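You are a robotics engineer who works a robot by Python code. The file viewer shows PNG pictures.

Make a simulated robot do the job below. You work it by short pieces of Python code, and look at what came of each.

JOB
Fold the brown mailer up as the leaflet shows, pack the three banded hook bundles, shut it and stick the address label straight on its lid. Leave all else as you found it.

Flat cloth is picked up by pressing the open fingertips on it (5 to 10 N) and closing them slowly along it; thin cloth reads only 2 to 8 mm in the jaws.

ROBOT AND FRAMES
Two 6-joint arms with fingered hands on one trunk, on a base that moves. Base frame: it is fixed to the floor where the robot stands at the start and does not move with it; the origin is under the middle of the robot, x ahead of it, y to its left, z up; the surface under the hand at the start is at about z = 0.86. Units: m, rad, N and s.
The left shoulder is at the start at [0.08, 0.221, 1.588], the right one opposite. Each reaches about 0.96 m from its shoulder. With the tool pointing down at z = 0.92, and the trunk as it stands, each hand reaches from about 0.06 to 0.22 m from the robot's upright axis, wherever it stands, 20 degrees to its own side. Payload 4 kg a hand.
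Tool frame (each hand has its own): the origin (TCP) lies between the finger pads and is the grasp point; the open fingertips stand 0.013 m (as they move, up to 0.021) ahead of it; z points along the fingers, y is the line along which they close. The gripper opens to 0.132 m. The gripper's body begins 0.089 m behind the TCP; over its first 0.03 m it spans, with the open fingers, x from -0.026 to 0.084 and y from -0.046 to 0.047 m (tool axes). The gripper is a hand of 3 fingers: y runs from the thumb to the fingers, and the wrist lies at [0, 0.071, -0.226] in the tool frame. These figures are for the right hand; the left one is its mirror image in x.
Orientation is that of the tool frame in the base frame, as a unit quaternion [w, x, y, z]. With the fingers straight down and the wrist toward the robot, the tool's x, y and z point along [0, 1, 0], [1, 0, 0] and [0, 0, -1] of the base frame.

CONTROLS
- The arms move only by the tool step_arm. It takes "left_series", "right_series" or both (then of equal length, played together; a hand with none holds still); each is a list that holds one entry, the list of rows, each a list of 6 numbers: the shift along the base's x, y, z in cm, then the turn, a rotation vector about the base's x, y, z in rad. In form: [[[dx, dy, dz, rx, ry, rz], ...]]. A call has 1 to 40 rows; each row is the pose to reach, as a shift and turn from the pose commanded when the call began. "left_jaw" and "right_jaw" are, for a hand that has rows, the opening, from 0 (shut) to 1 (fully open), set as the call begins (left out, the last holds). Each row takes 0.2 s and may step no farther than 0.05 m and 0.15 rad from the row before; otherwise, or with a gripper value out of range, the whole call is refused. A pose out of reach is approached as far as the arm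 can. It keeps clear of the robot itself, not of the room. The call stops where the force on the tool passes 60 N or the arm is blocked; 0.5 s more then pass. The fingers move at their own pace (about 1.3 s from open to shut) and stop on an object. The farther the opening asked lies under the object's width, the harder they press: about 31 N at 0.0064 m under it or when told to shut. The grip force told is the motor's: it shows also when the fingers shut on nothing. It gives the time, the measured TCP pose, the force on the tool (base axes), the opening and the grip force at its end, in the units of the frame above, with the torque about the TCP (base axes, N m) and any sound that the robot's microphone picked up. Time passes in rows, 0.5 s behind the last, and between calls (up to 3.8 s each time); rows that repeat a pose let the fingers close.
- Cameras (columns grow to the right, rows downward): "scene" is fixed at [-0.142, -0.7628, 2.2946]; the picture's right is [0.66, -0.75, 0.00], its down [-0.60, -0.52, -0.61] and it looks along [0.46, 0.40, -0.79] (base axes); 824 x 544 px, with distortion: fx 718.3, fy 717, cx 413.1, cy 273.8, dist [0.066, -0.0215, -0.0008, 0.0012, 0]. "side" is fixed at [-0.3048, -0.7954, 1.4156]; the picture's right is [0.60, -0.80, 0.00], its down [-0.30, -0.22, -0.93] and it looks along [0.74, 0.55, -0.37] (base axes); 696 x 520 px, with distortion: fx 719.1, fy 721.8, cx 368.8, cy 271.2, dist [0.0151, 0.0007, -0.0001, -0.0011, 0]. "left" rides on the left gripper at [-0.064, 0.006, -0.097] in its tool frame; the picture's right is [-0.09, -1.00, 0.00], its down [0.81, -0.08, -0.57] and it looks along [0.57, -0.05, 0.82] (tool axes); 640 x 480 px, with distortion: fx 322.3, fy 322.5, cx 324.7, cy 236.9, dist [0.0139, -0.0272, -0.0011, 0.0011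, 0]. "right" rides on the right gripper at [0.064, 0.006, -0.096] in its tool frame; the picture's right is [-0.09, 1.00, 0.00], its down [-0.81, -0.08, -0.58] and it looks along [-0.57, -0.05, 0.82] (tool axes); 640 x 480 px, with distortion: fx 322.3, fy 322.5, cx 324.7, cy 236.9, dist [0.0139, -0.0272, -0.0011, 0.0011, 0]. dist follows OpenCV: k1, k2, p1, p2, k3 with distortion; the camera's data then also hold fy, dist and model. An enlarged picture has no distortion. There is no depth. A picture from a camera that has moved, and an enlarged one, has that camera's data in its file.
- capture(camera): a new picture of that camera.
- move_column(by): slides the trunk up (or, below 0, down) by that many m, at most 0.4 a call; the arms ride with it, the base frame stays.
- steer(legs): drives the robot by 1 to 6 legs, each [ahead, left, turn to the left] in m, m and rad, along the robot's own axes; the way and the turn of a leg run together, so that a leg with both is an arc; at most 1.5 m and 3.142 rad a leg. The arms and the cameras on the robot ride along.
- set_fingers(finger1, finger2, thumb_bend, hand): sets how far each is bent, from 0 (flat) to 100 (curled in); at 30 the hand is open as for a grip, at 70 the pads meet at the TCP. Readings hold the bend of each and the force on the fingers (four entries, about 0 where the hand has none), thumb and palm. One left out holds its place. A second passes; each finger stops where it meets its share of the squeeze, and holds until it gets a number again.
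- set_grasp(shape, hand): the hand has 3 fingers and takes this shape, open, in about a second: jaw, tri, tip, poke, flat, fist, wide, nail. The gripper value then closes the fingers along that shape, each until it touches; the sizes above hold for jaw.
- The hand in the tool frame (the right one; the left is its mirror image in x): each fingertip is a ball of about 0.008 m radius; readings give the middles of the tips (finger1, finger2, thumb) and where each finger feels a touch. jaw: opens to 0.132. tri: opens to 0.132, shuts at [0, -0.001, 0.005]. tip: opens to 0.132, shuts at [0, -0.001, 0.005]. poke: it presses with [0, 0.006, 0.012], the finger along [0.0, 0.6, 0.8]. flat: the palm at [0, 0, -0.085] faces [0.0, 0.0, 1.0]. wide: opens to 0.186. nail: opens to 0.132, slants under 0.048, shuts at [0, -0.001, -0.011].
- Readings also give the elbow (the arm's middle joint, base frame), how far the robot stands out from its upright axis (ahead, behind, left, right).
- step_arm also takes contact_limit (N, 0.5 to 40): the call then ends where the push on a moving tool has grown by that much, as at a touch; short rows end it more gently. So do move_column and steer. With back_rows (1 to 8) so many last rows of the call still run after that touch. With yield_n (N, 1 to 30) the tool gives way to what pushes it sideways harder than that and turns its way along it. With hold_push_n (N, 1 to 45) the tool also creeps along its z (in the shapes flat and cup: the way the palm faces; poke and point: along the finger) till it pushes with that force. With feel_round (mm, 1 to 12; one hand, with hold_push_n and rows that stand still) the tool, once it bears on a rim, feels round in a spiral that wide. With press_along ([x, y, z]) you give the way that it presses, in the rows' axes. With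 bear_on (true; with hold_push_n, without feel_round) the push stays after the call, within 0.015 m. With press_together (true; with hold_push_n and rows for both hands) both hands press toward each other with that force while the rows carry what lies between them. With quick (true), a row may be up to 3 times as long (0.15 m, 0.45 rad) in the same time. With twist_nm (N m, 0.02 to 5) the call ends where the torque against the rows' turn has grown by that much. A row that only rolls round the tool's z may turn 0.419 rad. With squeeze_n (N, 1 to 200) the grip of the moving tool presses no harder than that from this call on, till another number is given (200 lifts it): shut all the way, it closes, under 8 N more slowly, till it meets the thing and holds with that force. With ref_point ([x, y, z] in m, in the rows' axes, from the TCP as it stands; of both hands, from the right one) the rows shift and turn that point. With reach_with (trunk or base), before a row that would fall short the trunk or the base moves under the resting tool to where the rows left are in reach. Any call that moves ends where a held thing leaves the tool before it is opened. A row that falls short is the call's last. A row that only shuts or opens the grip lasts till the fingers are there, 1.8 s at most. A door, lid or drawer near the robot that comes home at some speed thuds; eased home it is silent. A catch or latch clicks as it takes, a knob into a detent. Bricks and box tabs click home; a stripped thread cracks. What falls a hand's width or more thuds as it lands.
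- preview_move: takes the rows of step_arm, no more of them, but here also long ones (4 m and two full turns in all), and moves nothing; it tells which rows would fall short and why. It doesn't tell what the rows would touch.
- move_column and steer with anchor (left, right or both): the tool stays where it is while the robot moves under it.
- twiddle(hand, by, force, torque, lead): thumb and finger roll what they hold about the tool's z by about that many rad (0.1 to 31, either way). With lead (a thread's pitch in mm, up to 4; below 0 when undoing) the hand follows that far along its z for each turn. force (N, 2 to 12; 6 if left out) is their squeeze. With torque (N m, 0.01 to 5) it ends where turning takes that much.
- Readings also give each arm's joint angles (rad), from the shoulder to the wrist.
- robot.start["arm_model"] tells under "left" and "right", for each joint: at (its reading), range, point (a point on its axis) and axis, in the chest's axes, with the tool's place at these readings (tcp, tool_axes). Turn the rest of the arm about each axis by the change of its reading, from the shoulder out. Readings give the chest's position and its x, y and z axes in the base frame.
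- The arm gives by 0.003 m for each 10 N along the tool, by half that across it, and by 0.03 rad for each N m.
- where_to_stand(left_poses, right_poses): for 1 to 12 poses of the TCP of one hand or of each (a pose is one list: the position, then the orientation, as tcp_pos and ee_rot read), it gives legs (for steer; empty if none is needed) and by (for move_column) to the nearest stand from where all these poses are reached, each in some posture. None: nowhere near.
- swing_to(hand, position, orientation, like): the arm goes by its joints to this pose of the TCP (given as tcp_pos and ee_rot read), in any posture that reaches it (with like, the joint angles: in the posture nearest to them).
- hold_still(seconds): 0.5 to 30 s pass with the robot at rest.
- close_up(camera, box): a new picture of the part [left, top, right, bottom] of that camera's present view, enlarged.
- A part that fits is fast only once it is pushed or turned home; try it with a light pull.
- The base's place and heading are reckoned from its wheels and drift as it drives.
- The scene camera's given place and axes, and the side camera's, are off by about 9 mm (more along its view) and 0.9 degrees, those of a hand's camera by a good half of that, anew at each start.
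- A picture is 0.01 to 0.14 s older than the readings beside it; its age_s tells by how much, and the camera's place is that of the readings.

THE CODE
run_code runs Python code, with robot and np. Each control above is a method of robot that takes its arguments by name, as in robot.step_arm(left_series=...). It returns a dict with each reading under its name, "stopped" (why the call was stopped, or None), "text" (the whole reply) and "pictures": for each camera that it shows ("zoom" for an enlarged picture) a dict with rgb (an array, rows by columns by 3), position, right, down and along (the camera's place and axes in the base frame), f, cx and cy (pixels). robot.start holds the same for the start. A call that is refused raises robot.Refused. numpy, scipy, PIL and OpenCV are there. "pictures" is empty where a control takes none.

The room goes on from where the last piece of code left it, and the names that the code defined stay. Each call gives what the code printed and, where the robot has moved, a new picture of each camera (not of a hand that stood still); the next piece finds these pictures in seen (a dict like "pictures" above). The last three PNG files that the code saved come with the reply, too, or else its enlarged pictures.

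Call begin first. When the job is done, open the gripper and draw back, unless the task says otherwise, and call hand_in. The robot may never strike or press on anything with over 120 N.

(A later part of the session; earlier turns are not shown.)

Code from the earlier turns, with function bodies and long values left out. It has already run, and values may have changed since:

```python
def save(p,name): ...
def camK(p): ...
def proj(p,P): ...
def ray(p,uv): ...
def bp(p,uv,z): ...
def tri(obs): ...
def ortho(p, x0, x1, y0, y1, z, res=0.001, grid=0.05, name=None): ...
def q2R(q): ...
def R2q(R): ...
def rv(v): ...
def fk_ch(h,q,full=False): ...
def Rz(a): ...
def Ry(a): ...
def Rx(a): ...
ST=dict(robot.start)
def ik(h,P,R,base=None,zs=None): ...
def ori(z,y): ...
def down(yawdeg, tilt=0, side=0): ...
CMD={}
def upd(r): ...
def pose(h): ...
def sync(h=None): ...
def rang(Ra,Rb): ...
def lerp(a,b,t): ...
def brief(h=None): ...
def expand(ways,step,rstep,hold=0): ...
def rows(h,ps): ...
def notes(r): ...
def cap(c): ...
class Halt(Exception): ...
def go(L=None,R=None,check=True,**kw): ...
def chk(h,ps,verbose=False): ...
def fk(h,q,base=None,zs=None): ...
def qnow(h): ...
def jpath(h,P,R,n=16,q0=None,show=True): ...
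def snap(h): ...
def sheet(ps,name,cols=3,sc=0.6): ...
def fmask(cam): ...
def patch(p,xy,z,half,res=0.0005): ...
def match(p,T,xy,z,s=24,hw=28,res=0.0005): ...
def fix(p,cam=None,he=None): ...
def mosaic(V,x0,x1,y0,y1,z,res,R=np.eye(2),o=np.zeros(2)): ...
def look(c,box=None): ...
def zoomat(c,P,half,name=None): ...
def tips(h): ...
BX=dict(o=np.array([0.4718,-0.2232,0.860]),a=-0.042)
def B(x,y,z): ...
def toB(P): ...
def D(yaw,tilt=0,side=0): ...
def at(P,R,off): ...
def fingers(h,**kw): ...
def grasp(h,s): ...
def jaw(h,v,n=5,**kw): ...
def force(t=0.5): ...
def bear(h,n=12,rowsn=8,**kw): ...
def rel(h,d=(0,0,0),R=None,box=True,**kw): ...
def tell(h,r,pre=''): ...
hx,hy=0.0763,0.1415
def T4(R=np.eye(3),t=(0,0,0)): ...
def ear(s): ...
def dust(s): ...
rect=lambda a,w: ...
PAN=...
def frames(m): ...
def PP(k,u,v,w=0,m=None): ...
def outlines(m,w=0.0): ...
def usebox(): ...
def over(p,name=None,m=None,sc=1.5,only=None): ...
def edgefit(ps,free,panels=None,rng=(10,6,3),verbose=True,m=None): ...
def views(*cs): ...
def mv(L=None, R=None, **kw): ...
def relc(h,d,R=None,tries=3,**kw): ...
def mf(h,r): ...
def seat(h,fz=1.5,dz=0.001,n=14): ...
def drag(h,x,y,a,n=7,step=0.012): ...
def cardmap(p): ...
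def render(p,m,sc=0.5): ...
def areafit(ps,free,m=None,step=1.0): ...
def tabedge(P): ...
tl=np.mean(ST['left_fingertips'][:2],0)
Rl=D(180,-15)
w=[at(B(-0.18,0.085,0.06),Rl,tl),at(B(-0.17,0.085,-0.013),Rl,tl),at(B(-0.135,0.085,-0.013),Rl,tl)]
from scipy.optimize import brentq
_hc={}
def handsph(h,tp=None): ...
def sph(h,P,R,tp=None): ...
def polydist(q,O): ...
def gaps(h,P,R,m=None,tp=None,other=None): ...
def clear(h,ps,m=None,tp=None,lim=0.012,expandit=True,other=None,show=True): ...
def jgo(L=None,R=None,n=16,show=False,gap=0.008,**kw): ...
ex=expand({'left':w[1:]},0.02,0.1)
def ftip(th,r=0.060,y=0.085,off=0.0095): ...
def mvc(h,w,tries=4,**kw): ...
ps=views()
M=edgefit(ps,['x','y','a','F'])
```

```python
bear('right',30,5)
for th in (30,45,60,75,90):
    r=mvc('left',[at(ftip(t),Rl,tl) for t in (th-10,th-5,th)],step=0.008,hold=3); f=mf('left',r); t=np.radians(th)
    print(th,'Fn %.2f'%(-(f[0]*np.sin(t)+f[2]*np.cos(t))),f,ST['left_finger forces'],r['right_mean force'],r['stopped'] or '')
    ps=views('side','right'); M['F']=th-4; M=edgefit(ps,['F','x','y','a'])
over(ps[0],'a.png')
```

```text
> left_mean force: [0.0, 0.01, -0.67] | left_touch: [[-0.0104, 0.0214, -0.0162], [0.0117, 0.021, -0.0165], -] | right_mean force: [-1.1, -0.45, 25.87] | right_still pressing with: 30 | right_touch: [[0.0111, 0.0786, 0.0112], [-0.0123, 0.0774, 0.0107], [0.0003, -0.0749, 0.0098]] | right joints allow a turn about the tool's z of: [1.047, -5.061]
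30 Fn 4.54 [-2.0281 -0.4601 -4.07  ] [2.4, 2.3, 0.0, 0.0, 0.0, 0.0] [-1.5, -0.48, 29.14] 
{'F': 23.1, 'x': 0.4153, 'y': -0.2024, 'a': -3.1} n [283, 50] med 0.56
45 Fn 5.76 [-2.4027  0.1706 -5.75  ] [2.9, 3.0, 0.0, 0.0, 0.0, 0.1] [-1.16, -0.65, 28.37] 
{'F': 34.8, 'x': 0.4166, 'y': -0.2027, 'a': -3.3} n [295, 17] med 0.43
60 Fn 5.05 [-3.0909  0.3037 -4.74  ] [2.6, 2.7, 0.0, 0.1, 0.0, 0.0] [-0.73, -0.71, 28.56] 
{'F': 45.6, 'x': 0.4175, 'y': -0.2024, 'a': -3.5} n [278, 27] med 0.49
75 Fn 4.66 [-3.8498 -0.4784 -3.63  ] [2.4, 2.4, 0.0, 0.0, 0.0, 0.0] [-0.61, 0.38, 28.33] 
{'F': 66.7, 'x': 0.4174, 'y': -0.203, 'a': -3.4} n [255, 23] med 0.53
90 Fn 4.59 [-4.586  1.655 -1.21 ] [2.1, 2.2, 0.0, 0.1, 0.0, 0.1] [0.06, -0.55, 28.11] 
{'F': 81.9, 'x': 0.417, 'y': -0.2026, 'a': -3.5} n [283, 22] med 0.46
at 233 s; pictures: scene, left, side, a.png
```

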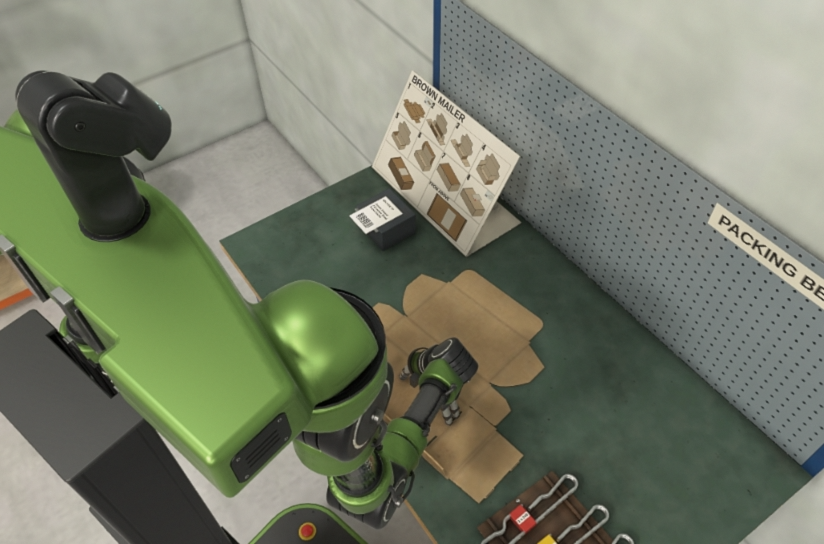

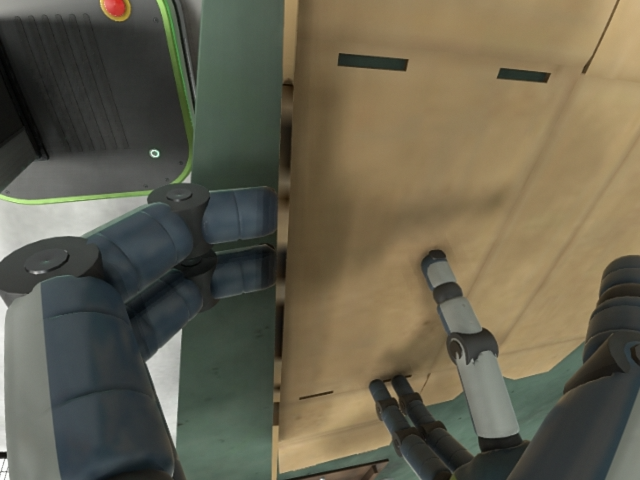

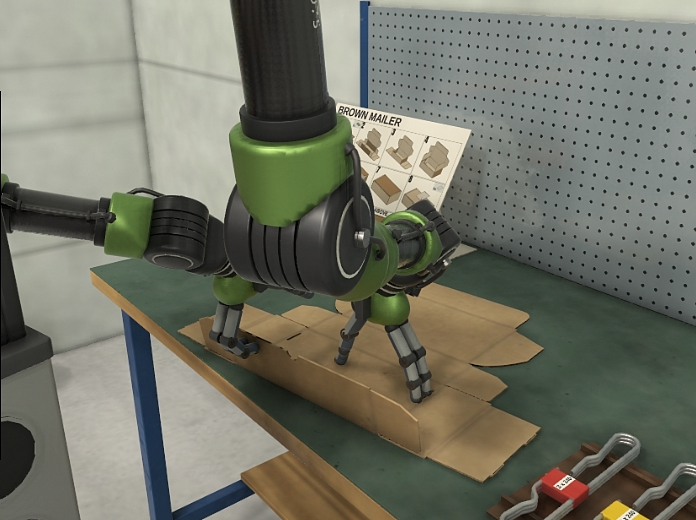

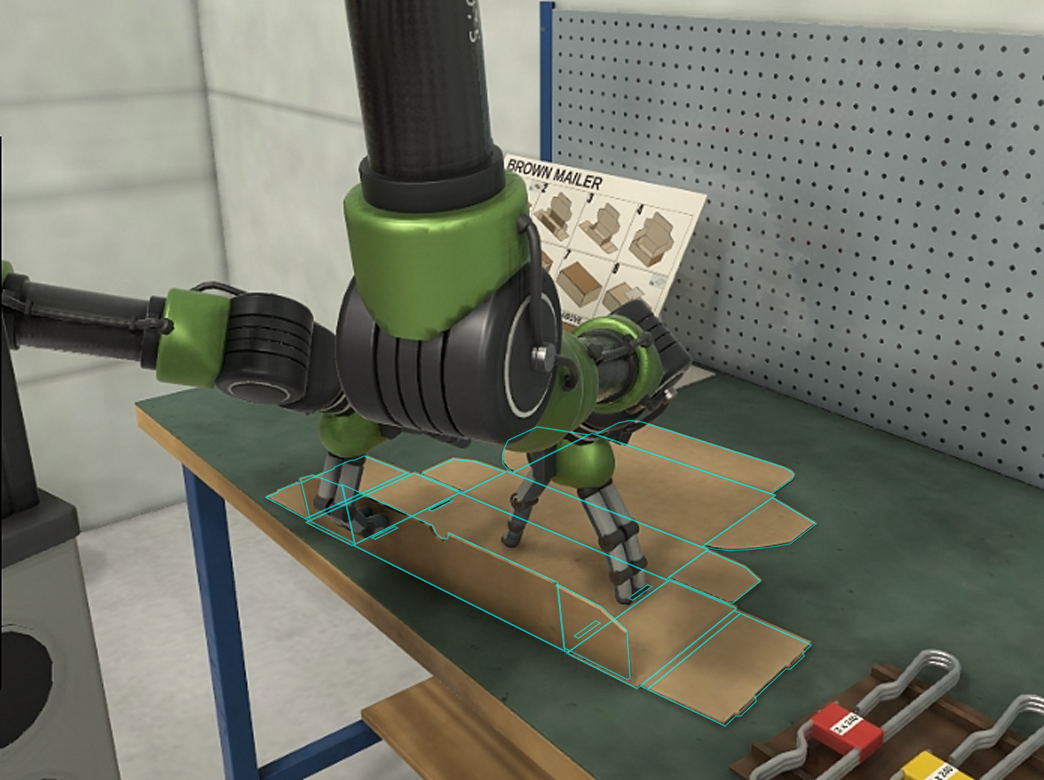

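```python
usebox()
for th in (105,118,130):
    r=mvc('left',[at(ftip(t),Rl,tl) for t in (th-8,th-4,th)],step=0.008,hold=3); f=mf('left',r); t=np.radians(th)
    print(th,'Fn %.2f'%(-(f[0]*np.sin(t)+f[2]*np.cos(t))),f,ST['left_finger forces'],r['stopped'] or '')
    ps=views('side','right','left'); M['F']=th-7; M=edgefit(ps,['F'])
r=mvc('left',[at(ftip(t),Rl,tl) for t in range(120,55,-10)],step=0.012,hold=2)
ps=views('side','right','left'); M['F']=90; M=areafit(ps[:1],['F']); M=edgefit(ps,['F','x','y','a']);over(ps[0],'a.png')
force(10)
ps=views('side','right','left'); M=edgefit(ps,['F'])
```

```text
105 Fn 4.92 [-5.3747 -1.2459 -1.05  ] [2.5, 2.4, 0.0, 0.1, 0.1, 0.1] 
{'F': 98.0} n [279, 23, 109] med 0.5
118 Fn 4.79 [-5.6083 -0.5286 -0.35  ] [2.5, 2.6, 0.0, 0.1, 0.0, 0.2] 
{'F': 111.7} n [274, 27, 98] med 0.5
130 Fn 5.57 [-6.3623 -0.1533  1.09  ] [2.8, 2.9, 0.1, 0.1, 0.0, 0.0] 
{'F': 124.7} n [271, 39, 106] med 0.5
{'F': 83.6, 'x': 0.4164, 'y': -0.202, 'a': -3.7} n [262, 24, 130] med 0.81
{'F': 83.5} n [262, 23, 123] med 1.0
at 253 s; pictures: scene, left, side, a.png
```

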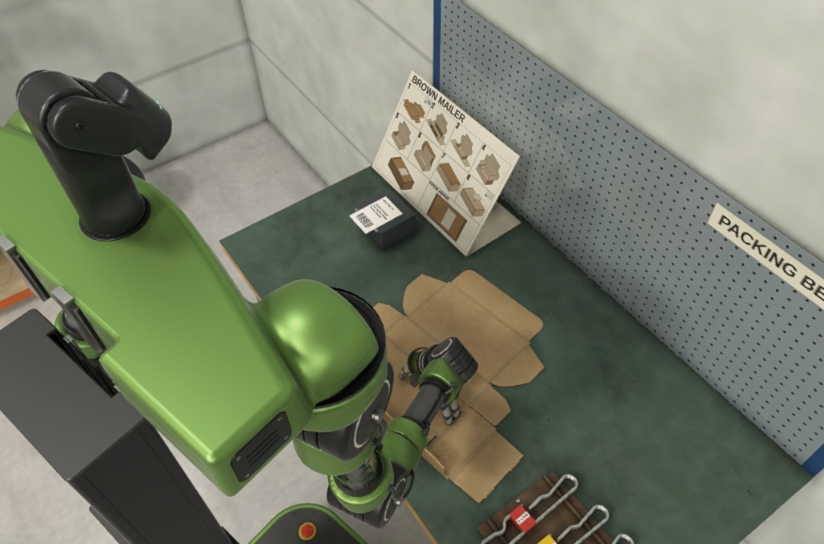

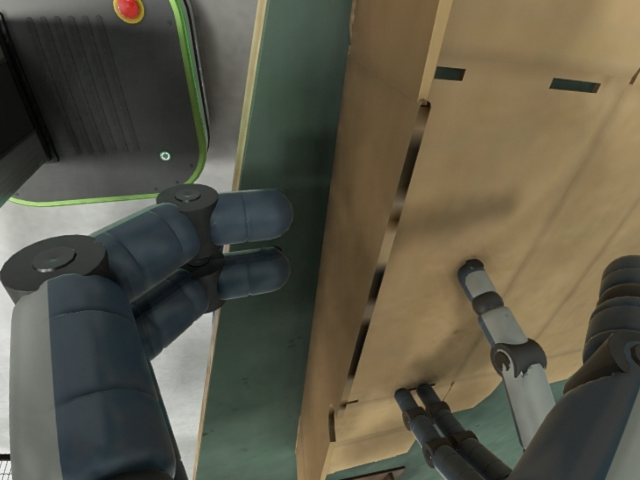

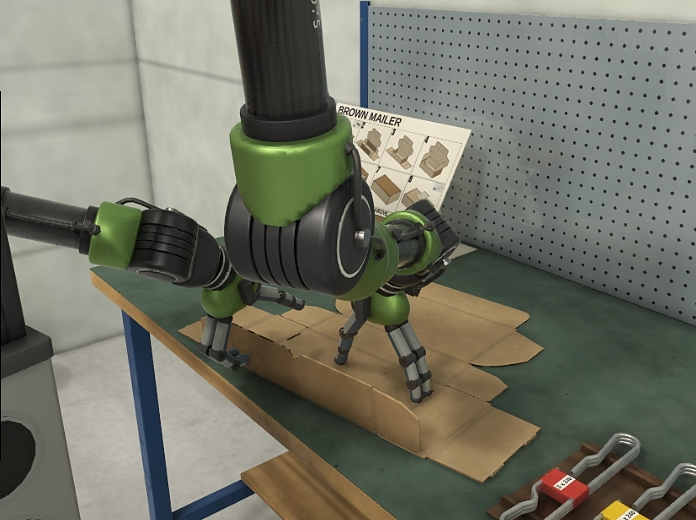

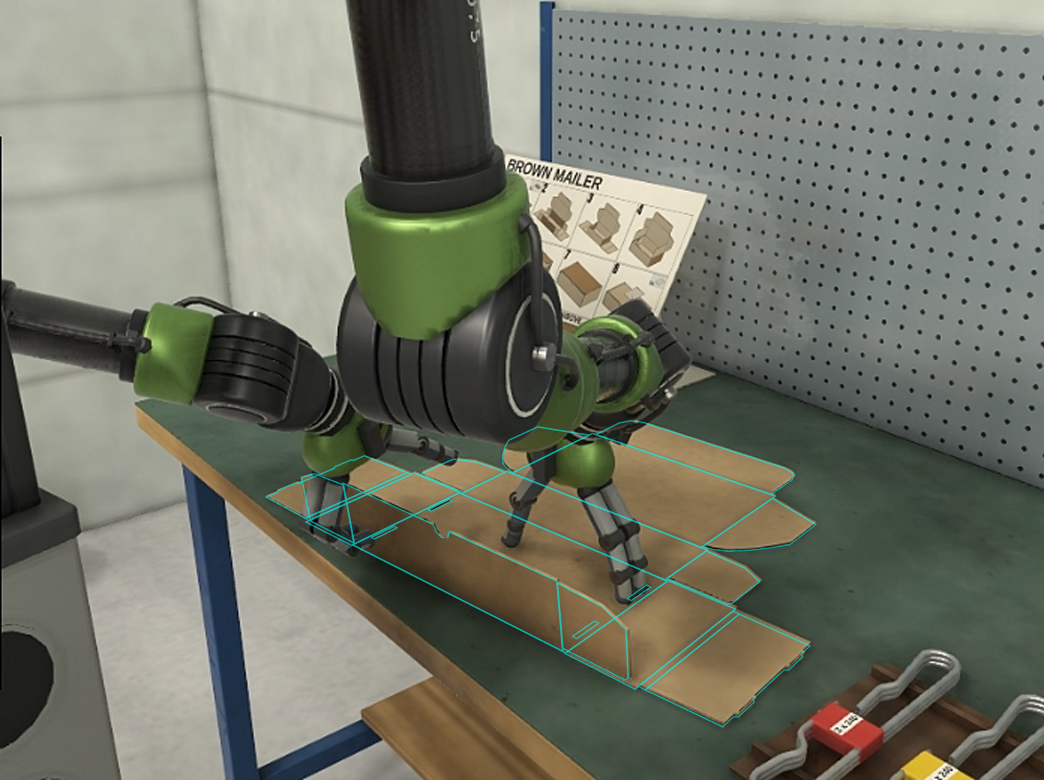

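```python
M.update(x=0.4166,y=-0.2025,a=-3.5); usebox()
r=mvc('left',[at(ftip(t),Rl,tl) for t in list(range(70,131,10))+[134,137]],step=0.01,hold=3); print(mf('left',r))
ps=views('side','right','left'); M['F']=131; M=edgefit(ps,['F'])
r=mvc('left',[at(ftip(t),Rl,tl) for t in range(130,65,-10)],step=0.012,hold=2)
ps=views('side','right','left'); M['F']=89; M=edgefit(ps,['F','x','y','a']);over(ps[2],'a.png')
```

```text
[-6.8138  0.3447  2.99  ]
{'F': 134.4} n [265, 38, 111] med 0.5
{'F': 95.1, 'x': 0.4178, 'y': -0.2026, 'a': -3.7} n [257, 28, 115] med 0.58
at 260 s; pictures: scene, left, side, a.png
```

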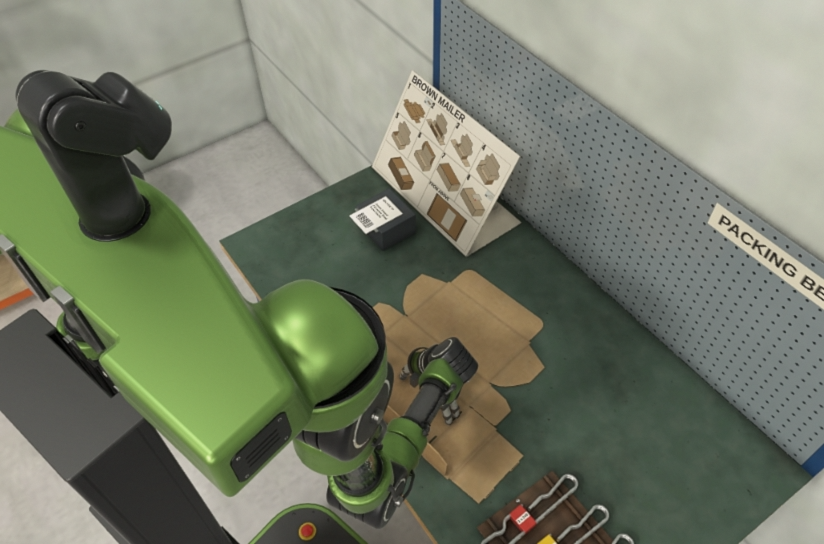

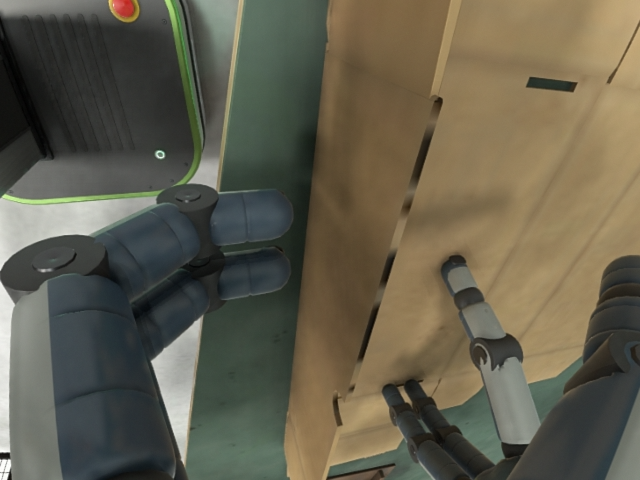

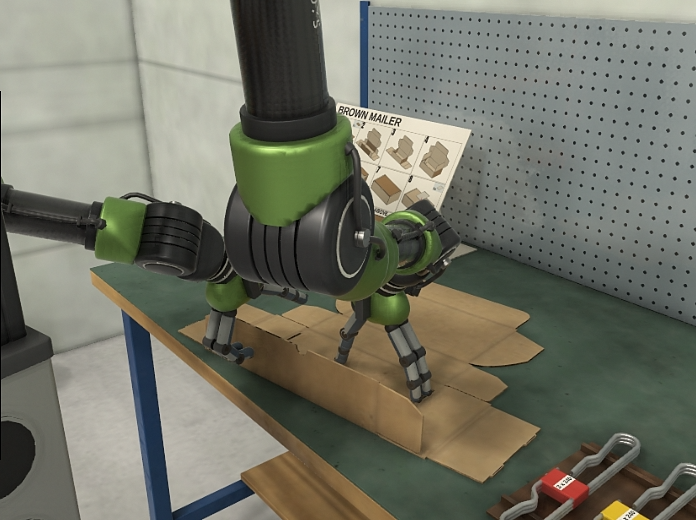

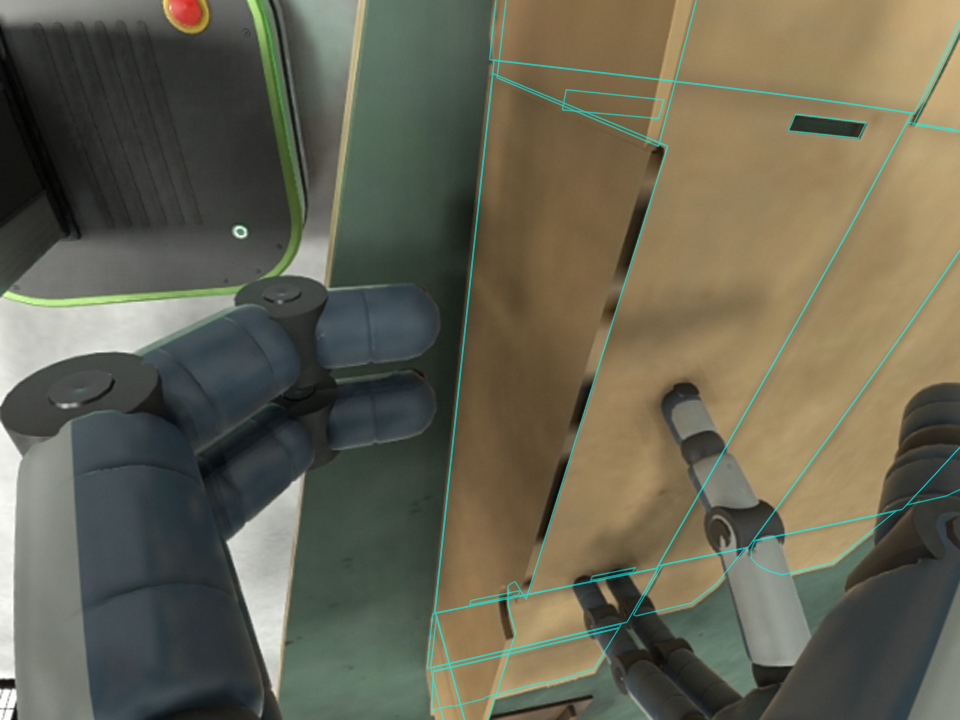

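```python
M['F']=94; usebox()
relc('left',(-0.01,0,0.07))
relc('right',(0,0,0.06))
grasp('left','jaw'); jaw('left',0.4,6); print(ST['left_fingertips'])
jgo(R=(B(0.12,-0.25,0.13),D(-110)),show=True)
grasp('right','nail'); jaw('right',0.3,6); fingers('right',thumb_bend=0); force(1.0); print(ST['right_fingertips'])
def armgap(h,P,R,m=None,q=None,zs=None):
    s=ik(h,P,R,zs=zs)
    if not s: return -9,-9,None
    mg,qq=max(s,key=lambda t:t[0]) if q is None else min(s,key=lambda t:np.abs(t[1]-q).sum())
    _,_,E,W=fk(h,qq,zs=zs); C=np.linspace(E,W,8); r=np.array([0.075,0.06,0.05,0.045,0.045,0.045,0.05,0.055]); Fr=frames(m or M); d=9
    for k in ('lid','tuck','dL','dR'):
        q_=(C-Fr[k][:3,3])@Fr[k][:3,:3]; d=min(d,(np.hypot(polydist(q_[:,:2],np.array(PAN[k][3])),q_[:,2])-r).min())
    return mg,d,qq
def MM(**kw): m=dict(M); m.update(kw); return m
tr=np.mean(ST['right_fingertips'][:2],0)
far=(np.array([0,2,2.]),np.eye(3))
for yaw in (-90,-110,-130):
  for lean0,lean1 in ((20,60),(35,60),(45,45),(30,80)):
    out=[]
    for t,(K,lid,d) in zip((0,0.33,0.66,1),((4,2,5),(30,20,22),(55,20,22),(80,20,22))):
        m=MM(K=K,lid=lid,dR=d); P=PP('dR',0.047,0.085,-0.0095,m); R=Rz(BX['a'])@Ry(-np.radians(lean0+(lean1-lean0)*t))@down(yaw,-15)
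        Pq,R=at(P,R,tr); g=gaps('right',Pq,R,m,other=far); mg,ag,_=armgap('right',Pq,R,m); k=min(g,key=lambda k:g[k][0])
        out.append('%s %.0f %s|dR %.0f %s|%.2f %.2f'%(k,g[k][0]*1000,g[k][1],g['dR'][0]*1000,g['dR'][1],mg,ag))
    print(yaw,lean0,lean1,out)
```

```text
! right off by 0.0131 m 0.007 rad
[[-0.0121, 0.0337, 0.0055], [0.0118, 0.0343, 0.0049], [-0.0002, -0.0351, 0.0035]]
right tips min [ 0.4428 -0.533   0.9148] max [ 0.5537 -0.1958  0.98  ] q [ 0.24  0.11  1.56  0.69 -1.54  1.76]
right tips [[0.0126, 0.0277, -0.0096], [-0.0116, 0.0282, -0.0112], [-0.0002, -0.0826, -0.0024]] [62.0, 62.0, 33.0]
[[0.0126, 0.0277, -0.0096], [-0.0116, 0.0282, -0.0112], [-0.0005, -0.1033, -0.0157]]
-90 20 60 ['dR -3 f1_m|dR -3 f1_m|-9.00 -9.00', 'dR -4 f2_d|dR -4 f2_d|0.75 0.14', 'dR -6 f2_d|dR -6 f2_d|0.80 0.13', 'dR -8 f2_d|dR -8 f2_d|0.77 0.13']
-90 35 60 ['dR -5 f1_d|dR -5 f1_d|0.45 0.14', 'dR -2 f2_d|dR -2 f2_d|0.83 0.14', 'dR -5 f2_d|dR -5 f2_d|0.84 0.14', 'dR -8 f2_d|dR -8 f2_d|0.77 0.13']
-90 45 45 ['dR -7 f1_d|dR -7 f1_d|0.41 0.13', 'dR -1 f2_d|dR -1 f2_d|0.85 0.14', 'dR -6 f2_d|dR -6 f2_d|0.79 0.13', 'dR -8 f2_d|dR -8 f2_d|0.74 0.13']
-90 30 80 ['dR -4 f1_d|dR -4 f1_d|0.41 0.14', 'dR -1 f2_d|dR -1 f2_d|0.86 0.14', 'dR -3 f2_d|dR -3 f2_d|0.91 0.14', 'dR -4 f2_d|dR -4 f2_d|0.78 0.14']
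-110 20 60 ['table -4 f2_m|dR -2 f1_d|0.47 0.14', 'dR -5 f2_d|dR -5 f2_d|1.00 0.14', 'dR -7 f2_d|dR -7 f2_d|0.94 0.14', 'dR -8 f2_d|dR -8 f2_d|0.75 0.13']
-110 35 60 ['table -9 f2_m|dR -5 f1_d|0.48 0.13', 'dR -3 f2_d|dR -3 f2_d|1.04 0.14', 'dR -6 f2_d|dR -6 f2_d|0.93 0.14', 'dR -8 f2_d|dR -8 f2_d|0.75 0.13']
-110 45 45 ['table -10 f2_m|dR -6 f1_d|-9.00 -9.00', 'dR -3 f2_d|dR -3 f2_d|1.04 0.14', 'dR -7 f2_d|dR -7 f2_d|0.95 0.14', 'lid -8 th_d|dR -8 f2_d|0.77 0.13']
-110 30 80 ['table -7 f2_m|dR -4 f1_d|0.51 0.14', 'dR -3 f2_d|dR -3 f2_d|1.05 0.14', 'dR -4 f2_d|dR -4 f2_d|0.93 0.14', 'dR -6 f2_d|dR -6 f2_d|0.77 0.14']
-130 20 60 ['table -6 f2_m|dR -2 f2_m|0.62 0.14', 'dR -8 f2_m|dR -8 f2_m|1.12 0.15', 'dR -10 f2_m|dR -10 f2_m|0.91 0.14', 'dR -9 f2_m|dR -9 f2_m|0.72 0.14']
-130 35 60 ['table -10 f2_m|dR -3 f1_d|0.49 0.13', 'dR -6 f2_m|dR -6 f2_m|1.02 0.14', 'dR -8 f2_m|dR -8 f2_m|0.90 0.14', 'dR -9 f2_m|dR -9 f2_m|0.72 0.14']
-130 45 45 ['table -10 f2_p|dR -5 f1_d|-9.00 -9.00', 'dR -5 f2_m|dR -5 f2_m|0.97 0.14', 'dR -10 f2_m|dR -10 f2_m|0.91 0.14', 'tuck -10 th_m|dR -8 f2_d|0.73 0.13']
-130 30 80 ['table -10 f2_m|dR -3 f1_d|0.57 0.13', 'dR -5 f2_m|dR -5 f2_m|0.93 0.14', 'dR -7 f2_m|dR -7 f2_m|0.66 0.14', 'dR -8 f2_m|dR -8 f2_m|0.49 0.15']
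at 277 s; pictures: scene, right, left, side
```

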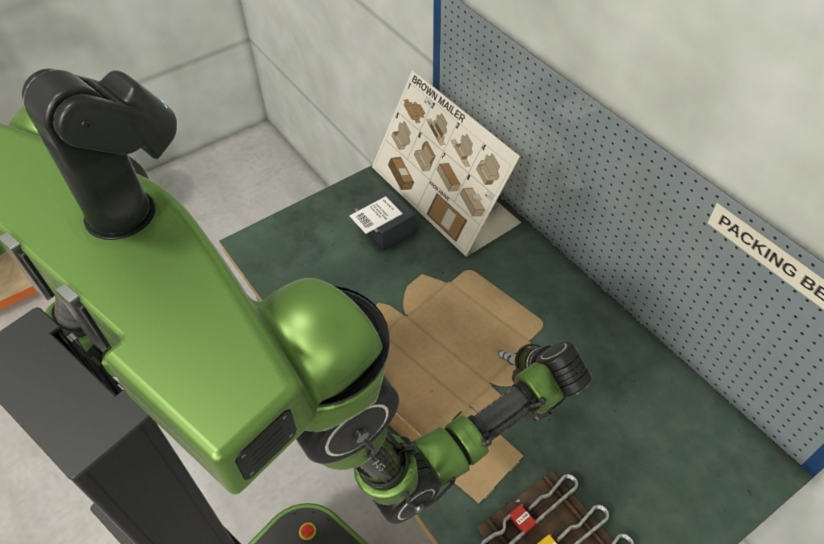

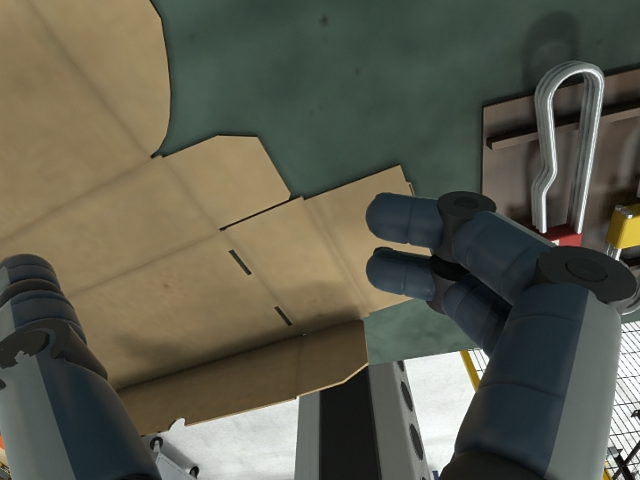

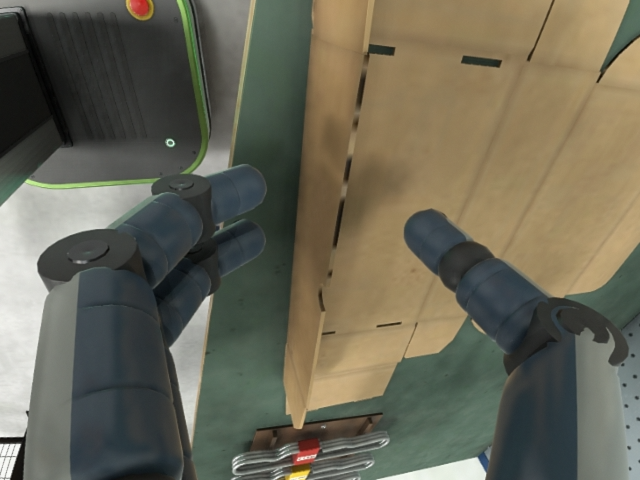

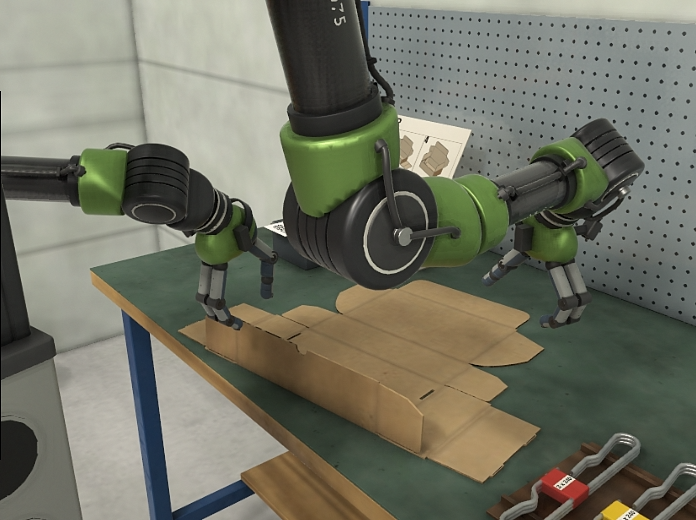

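```python
sync()
ps=views(); M=edgefit(ps,['F','x','y','a']); usebox()
def wallpose(al,r=0.056,y=0.035,lag=0.0):
    t=np.radians(al); return (B(-hx-r*np.sin(t),y,0.0015+r*np.cos(t)), D(180,-al*(1-lag)))
w=[(wallpose(-3)[0]+[0,0,0.05],D(180)),(wallpose(-3)[0],D(180))]
clear('left',w); go(L=w,step=0.015,quiet=True)
r=jaw('left',0.0,8,squeeze_n=20); brief('left'); print(ST['left_fingertips'],ST['left_grip_force'])
w=[wallpose(a,r=0.056-0.002*min(1,a/15)) for a in range(0,41,5)]
chk('left',w,True)
ex=expand({'left':w},0.01,0.05); print(robot.preview_move(left_series=[rows('left',ex['left'])])['text'])
for ww in (w[:5],w[5:]):
    r=go(L=ww,step=0.005,rstep=0.05,hold=2,quiet=True); print(mf('left',r),ST['left_ft_torque'],ST['left_finger forces'])
```

```text
{'F': 94.2, 'x': 0.4178, 'y': -0.2025, 'a': -3.7} n [290, 168, 182, 140] med 0.48
left gaps: clear
L p [ 0.3468 -0.1634  0.9154] z [-0.  0. -1.] y [-1.    0.07  0.  ] F [-0.4, -0.6, 0.2] op 0.0004 fing [8.2, 11.0, 0.0, 0.0, 19.1, 0.1]
[[-0.0119, 0.0065, 0.0051], [0.0119, 0.0062, 0.0048], [0.0003, -0.0081, 0.0022]] 19.4
left margin 0.46 jump 0.17 worst [-1.41 -0.4   1.46 -1.52 -1.3  -1.09] end [-1.41 -0.4   1.46 -1.52 -1.3  -1.09]
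every row is in reach
left fingertips at the last pose, as now bent (base frame): [[0.309, -0.149, 0.895], [0.307, -0.173, 0.895], [0.317, -0.161, 0.905]]
[0.4668 0.6817 1.94  ] [0.0, 0.01, -0.03] [7.1, 11.5, 0.0, 0.0, 19.4, 0.0]
[0.1553 0.5412 2.86  ] [0.04, 0.03, -0.02] [7.3, 12.1, 0.1, 0.1, 21.0, 0.0]
at 287 s; pictures: scene, left, side
```

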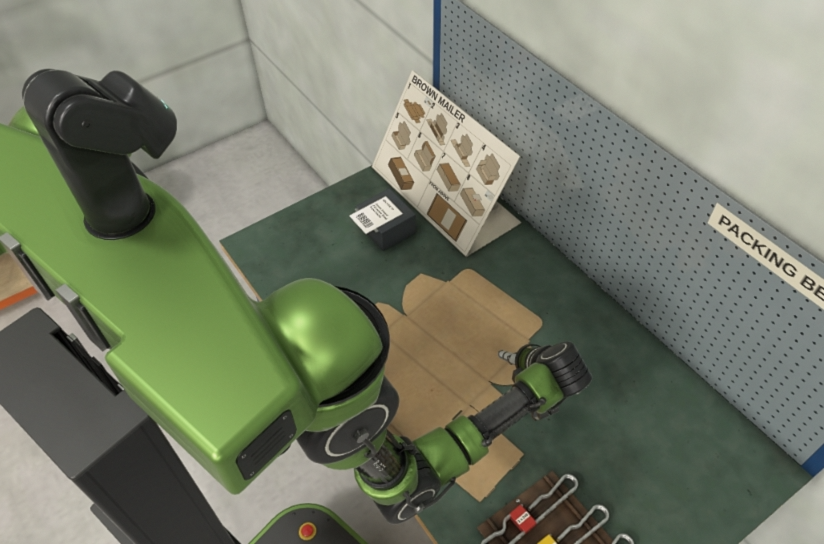

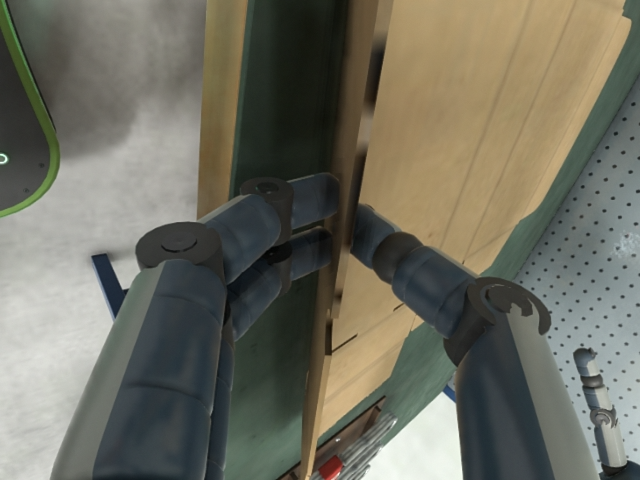

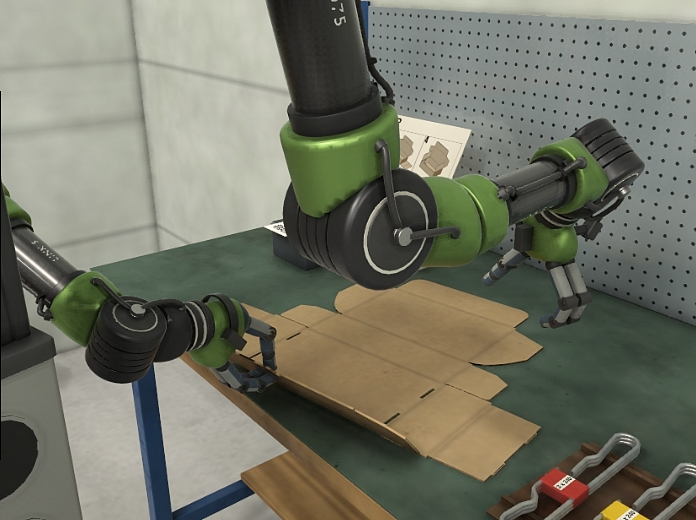

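```python
ps=views(); m=edgefit(ps,['x','y','a','z','ry','K','lid','tuck','F'],m=MM(F=55),rng=(10,6,3,3))
zoomat('side',B(0.1,-0.2,0.0),0.17,'a.png')
print(force(2),ST['left_ft_torque'])
```

```text
{'x': 0.4187, 'y': -0.2029, 'a': -3.1, 'z': 0.0008, 'ry': -1.1, 'K': -2.1, 'lid': 1.3, 'tuck': -1.3, 'F': 54.2} n [295, 170, 184, 173] med 0.5
{'left': array([-0.32,  0.37,  2.77]), 'right': array([ 0.01, -0.01,  0.02])} [0.04, 0.03, -0.05]
at 289 s; pictures: scene, side, a.png
```

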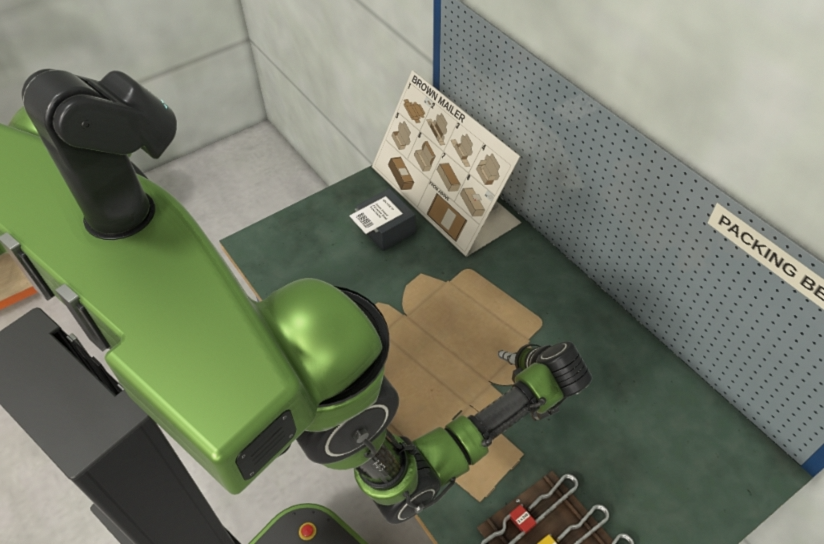

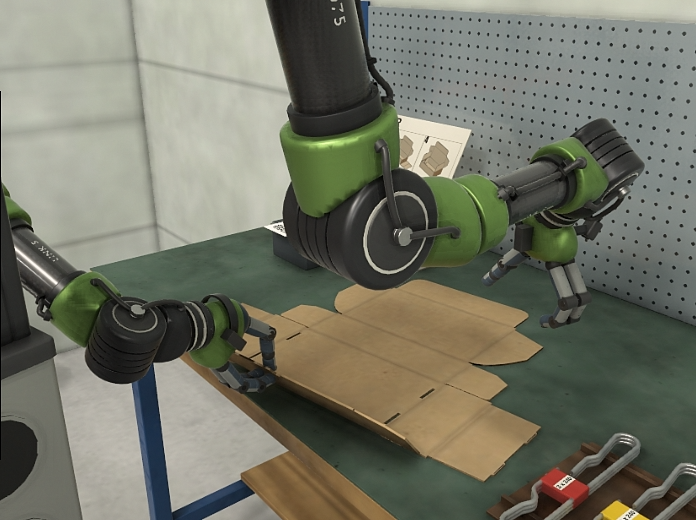

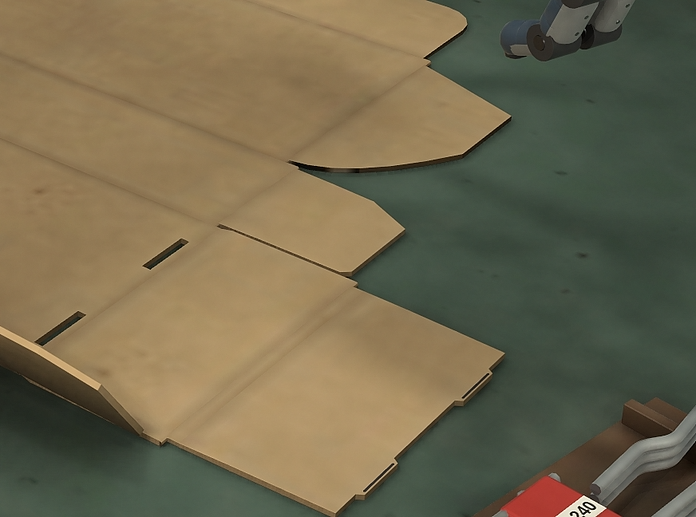

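```python
w=[wallpose(a,r=0.0555) for a in range(35,9,-5)]
go(L=w,step=0.006,rstep=0.06,quiet=True,hold=2); print(mf('left',ST),ST['left_ft_torque'])
m0=dict(M); w=[]
for t in np.linspace(0,1,9)[1:]:
    M.update(x=m0['x']+(0.332-m0['x'])*t,y=m0['y']+(-0.185-m0['y'])*t,a=m0['a']+(-13.5-m0['a'])*t); usebox(); w.append(wallpose(10,r=0.056))
chk('left',w,True); ex=expand({'left':w},0.01,0.05); print(robot.preview_move(left_series=[rows('left',ex['left'])])['text'][:200])
r=go(L=w,step=0.007,rstep=0.04,hold=2,quiet=True); print(mf('left',r),ST['left_ft_torque'])
ps=views(); M['F']=82; M=areafit(ps[:2],['x','y','a'],step=0.5); M=edgefit(ps,['x','y','a','F']); usebox()
for y in (0.13,0,-0.13): print(y,tabedge(B(-hx,y,0)))
```

```text
[0.1378 0.039  0.08  ] [-0.01, -0.03, 0.0]
left margin 0.57 jump 0.03 worst [-1.08 -0.59  1.88 -0.87 -0.85 -1.84] end [-1.08 -0.59  1.88 -0.87 -0.85 -1.84]
every row is in reach
left fingertips at the last pose, as now bent (base frame): [[0.254, -0.118, 0.91], [0.25, -0.142, 0.911], [0.265, -0.133, 0.915]]
[ 0.0295  0.3053 -0.62  ] [0.02, -0.05, 0.01]
{'x': 0.3432, 'y': -0.1784, 'a': -8.1, 'F': 75.9} n [273, 138, 87, 184] med 0.55
0.13 -0.03476192462987
0 -0.022342695684796694
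-0.13 -0.009923466739723384
at 295 s; pictures: scene, left, side
```

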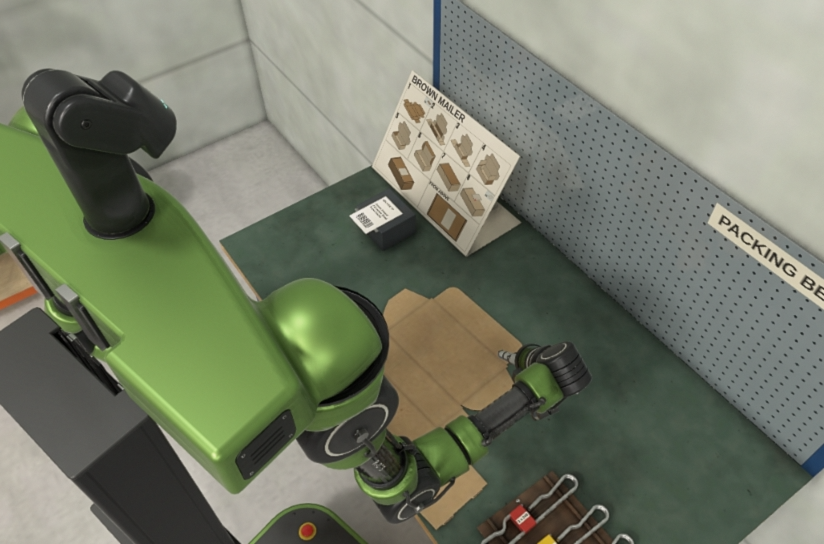

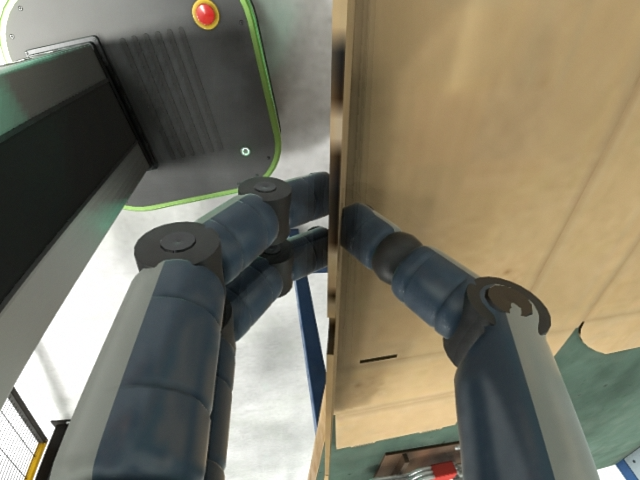

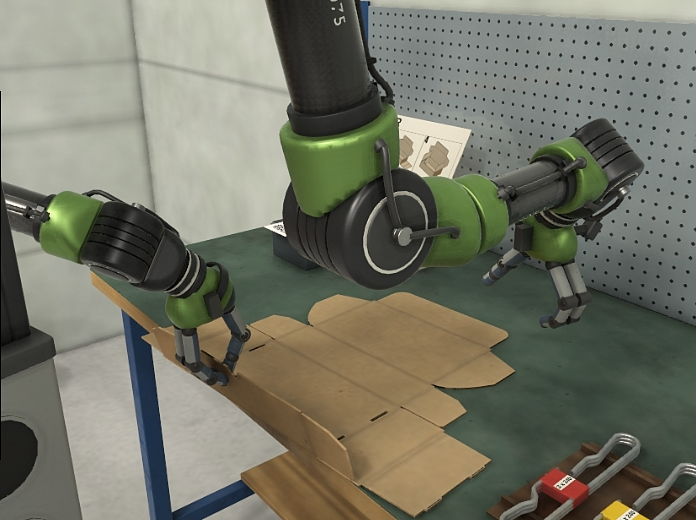

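```python
relc('left',(-0.010,0,-0.002),step=0.005,hold=1)
P0,R0=CMD['left']; e=np.array([0.2343,0.9722,0]); E0=np.array([0.331,0,0.86])
def see(a,ex=0): 
    Q=rv(-e*np.radians(a)); return (E0+Q@(P0-E0)-[0,0,ex],Q@R0)
for a in (6,12,17):
    r=go(L=[see(a-3,0.002),see(a,0.003)],step=0.004,rstep=0.04,hold=2,quiet=True); print(a,mf('left',r),ST['left_ft_torque'])
zoomat('side',B(0.1,-0.1,0.03),0.25,'a.png')
```

```text
6 [-1.6786  0.0853  4.52  ] [0.02, -0.06, -0.02]
12 [-2.3715  0.1284  4.1   ] [0.01, -0.02, 0.01]
17 [-1.6541  0.4826  3.24  ] [0.03, -0.06, 0.02]
at 300 s; pictures: scene, left, side, a.png
```

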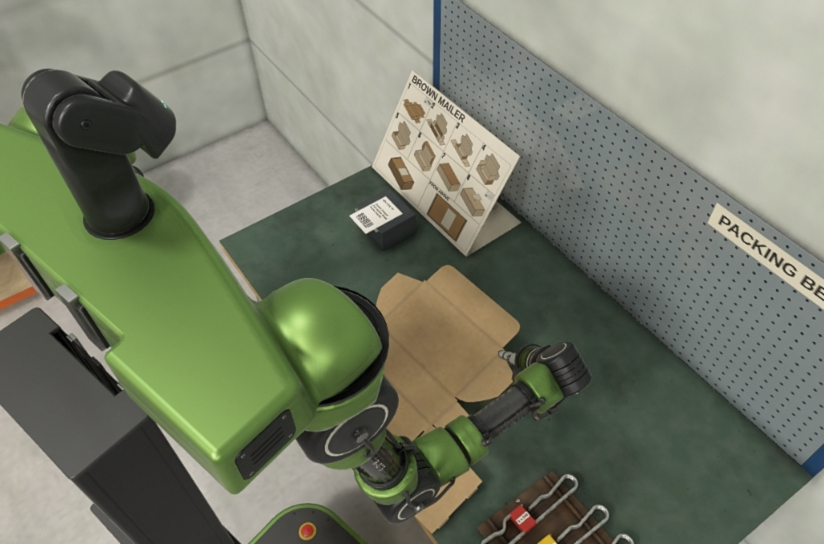

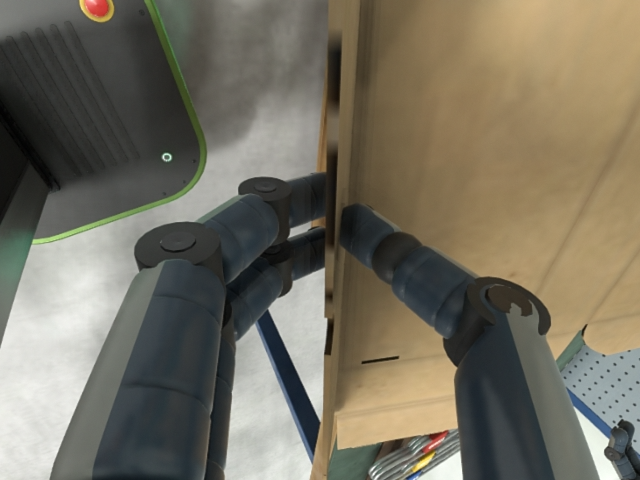

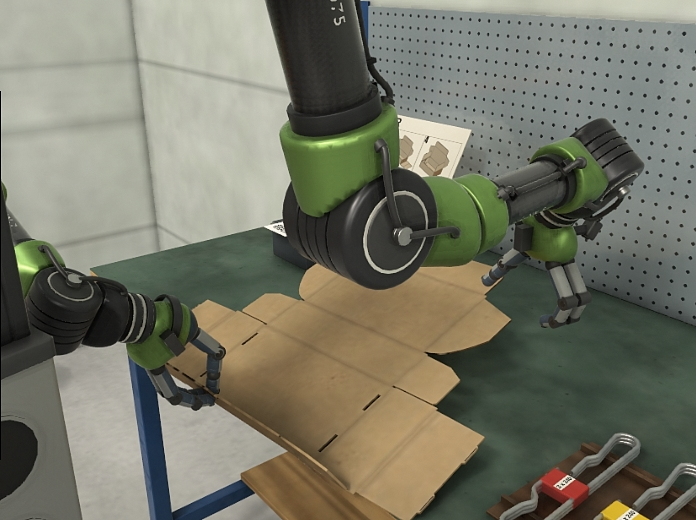

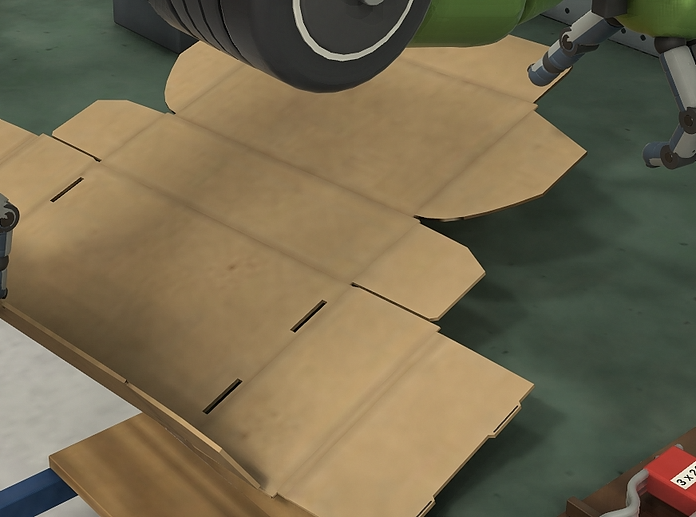

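```python
Mflat=dict(M)
ps=views()
m=MM(x=M['x']-0.013,z=0.011,ry=-16,rx=-1.5,K=-5,lid=-2,F=80)
m=areafit([ps[0],ps[1],ps[3]],['x','y','a','z','ry','rx','K'],m=m,step=0.4)
m=edgefit(ps,['x','y','a','z','ry','rx','K','lid','tuck','F'],m=m,rng=(12,8,5,3))
over(ps[0],'a.png',m); over(ps[3],'b.png',m)
Mt=m; print(PP('dR',0.0655,0.065,0,m),PP('dR',0.0655,0.12,0,m))
```

```text
{'x': 0.3309, 'y': -0.1784, 'a': -8.5, 'z': 0.0143, 'ry': -18.1, 'rx': -1.7, 'K': -2.3, 'lid': -1.3, 'tuck': 1.7, 'F': 74.3} n [206, 159, 87, 189] med 0.57
[ 0.5076 -0.4011  0.9419] [ 0.5603 -0.4086  0.9557]
at 300 s; pictures: a.png, b.png
```

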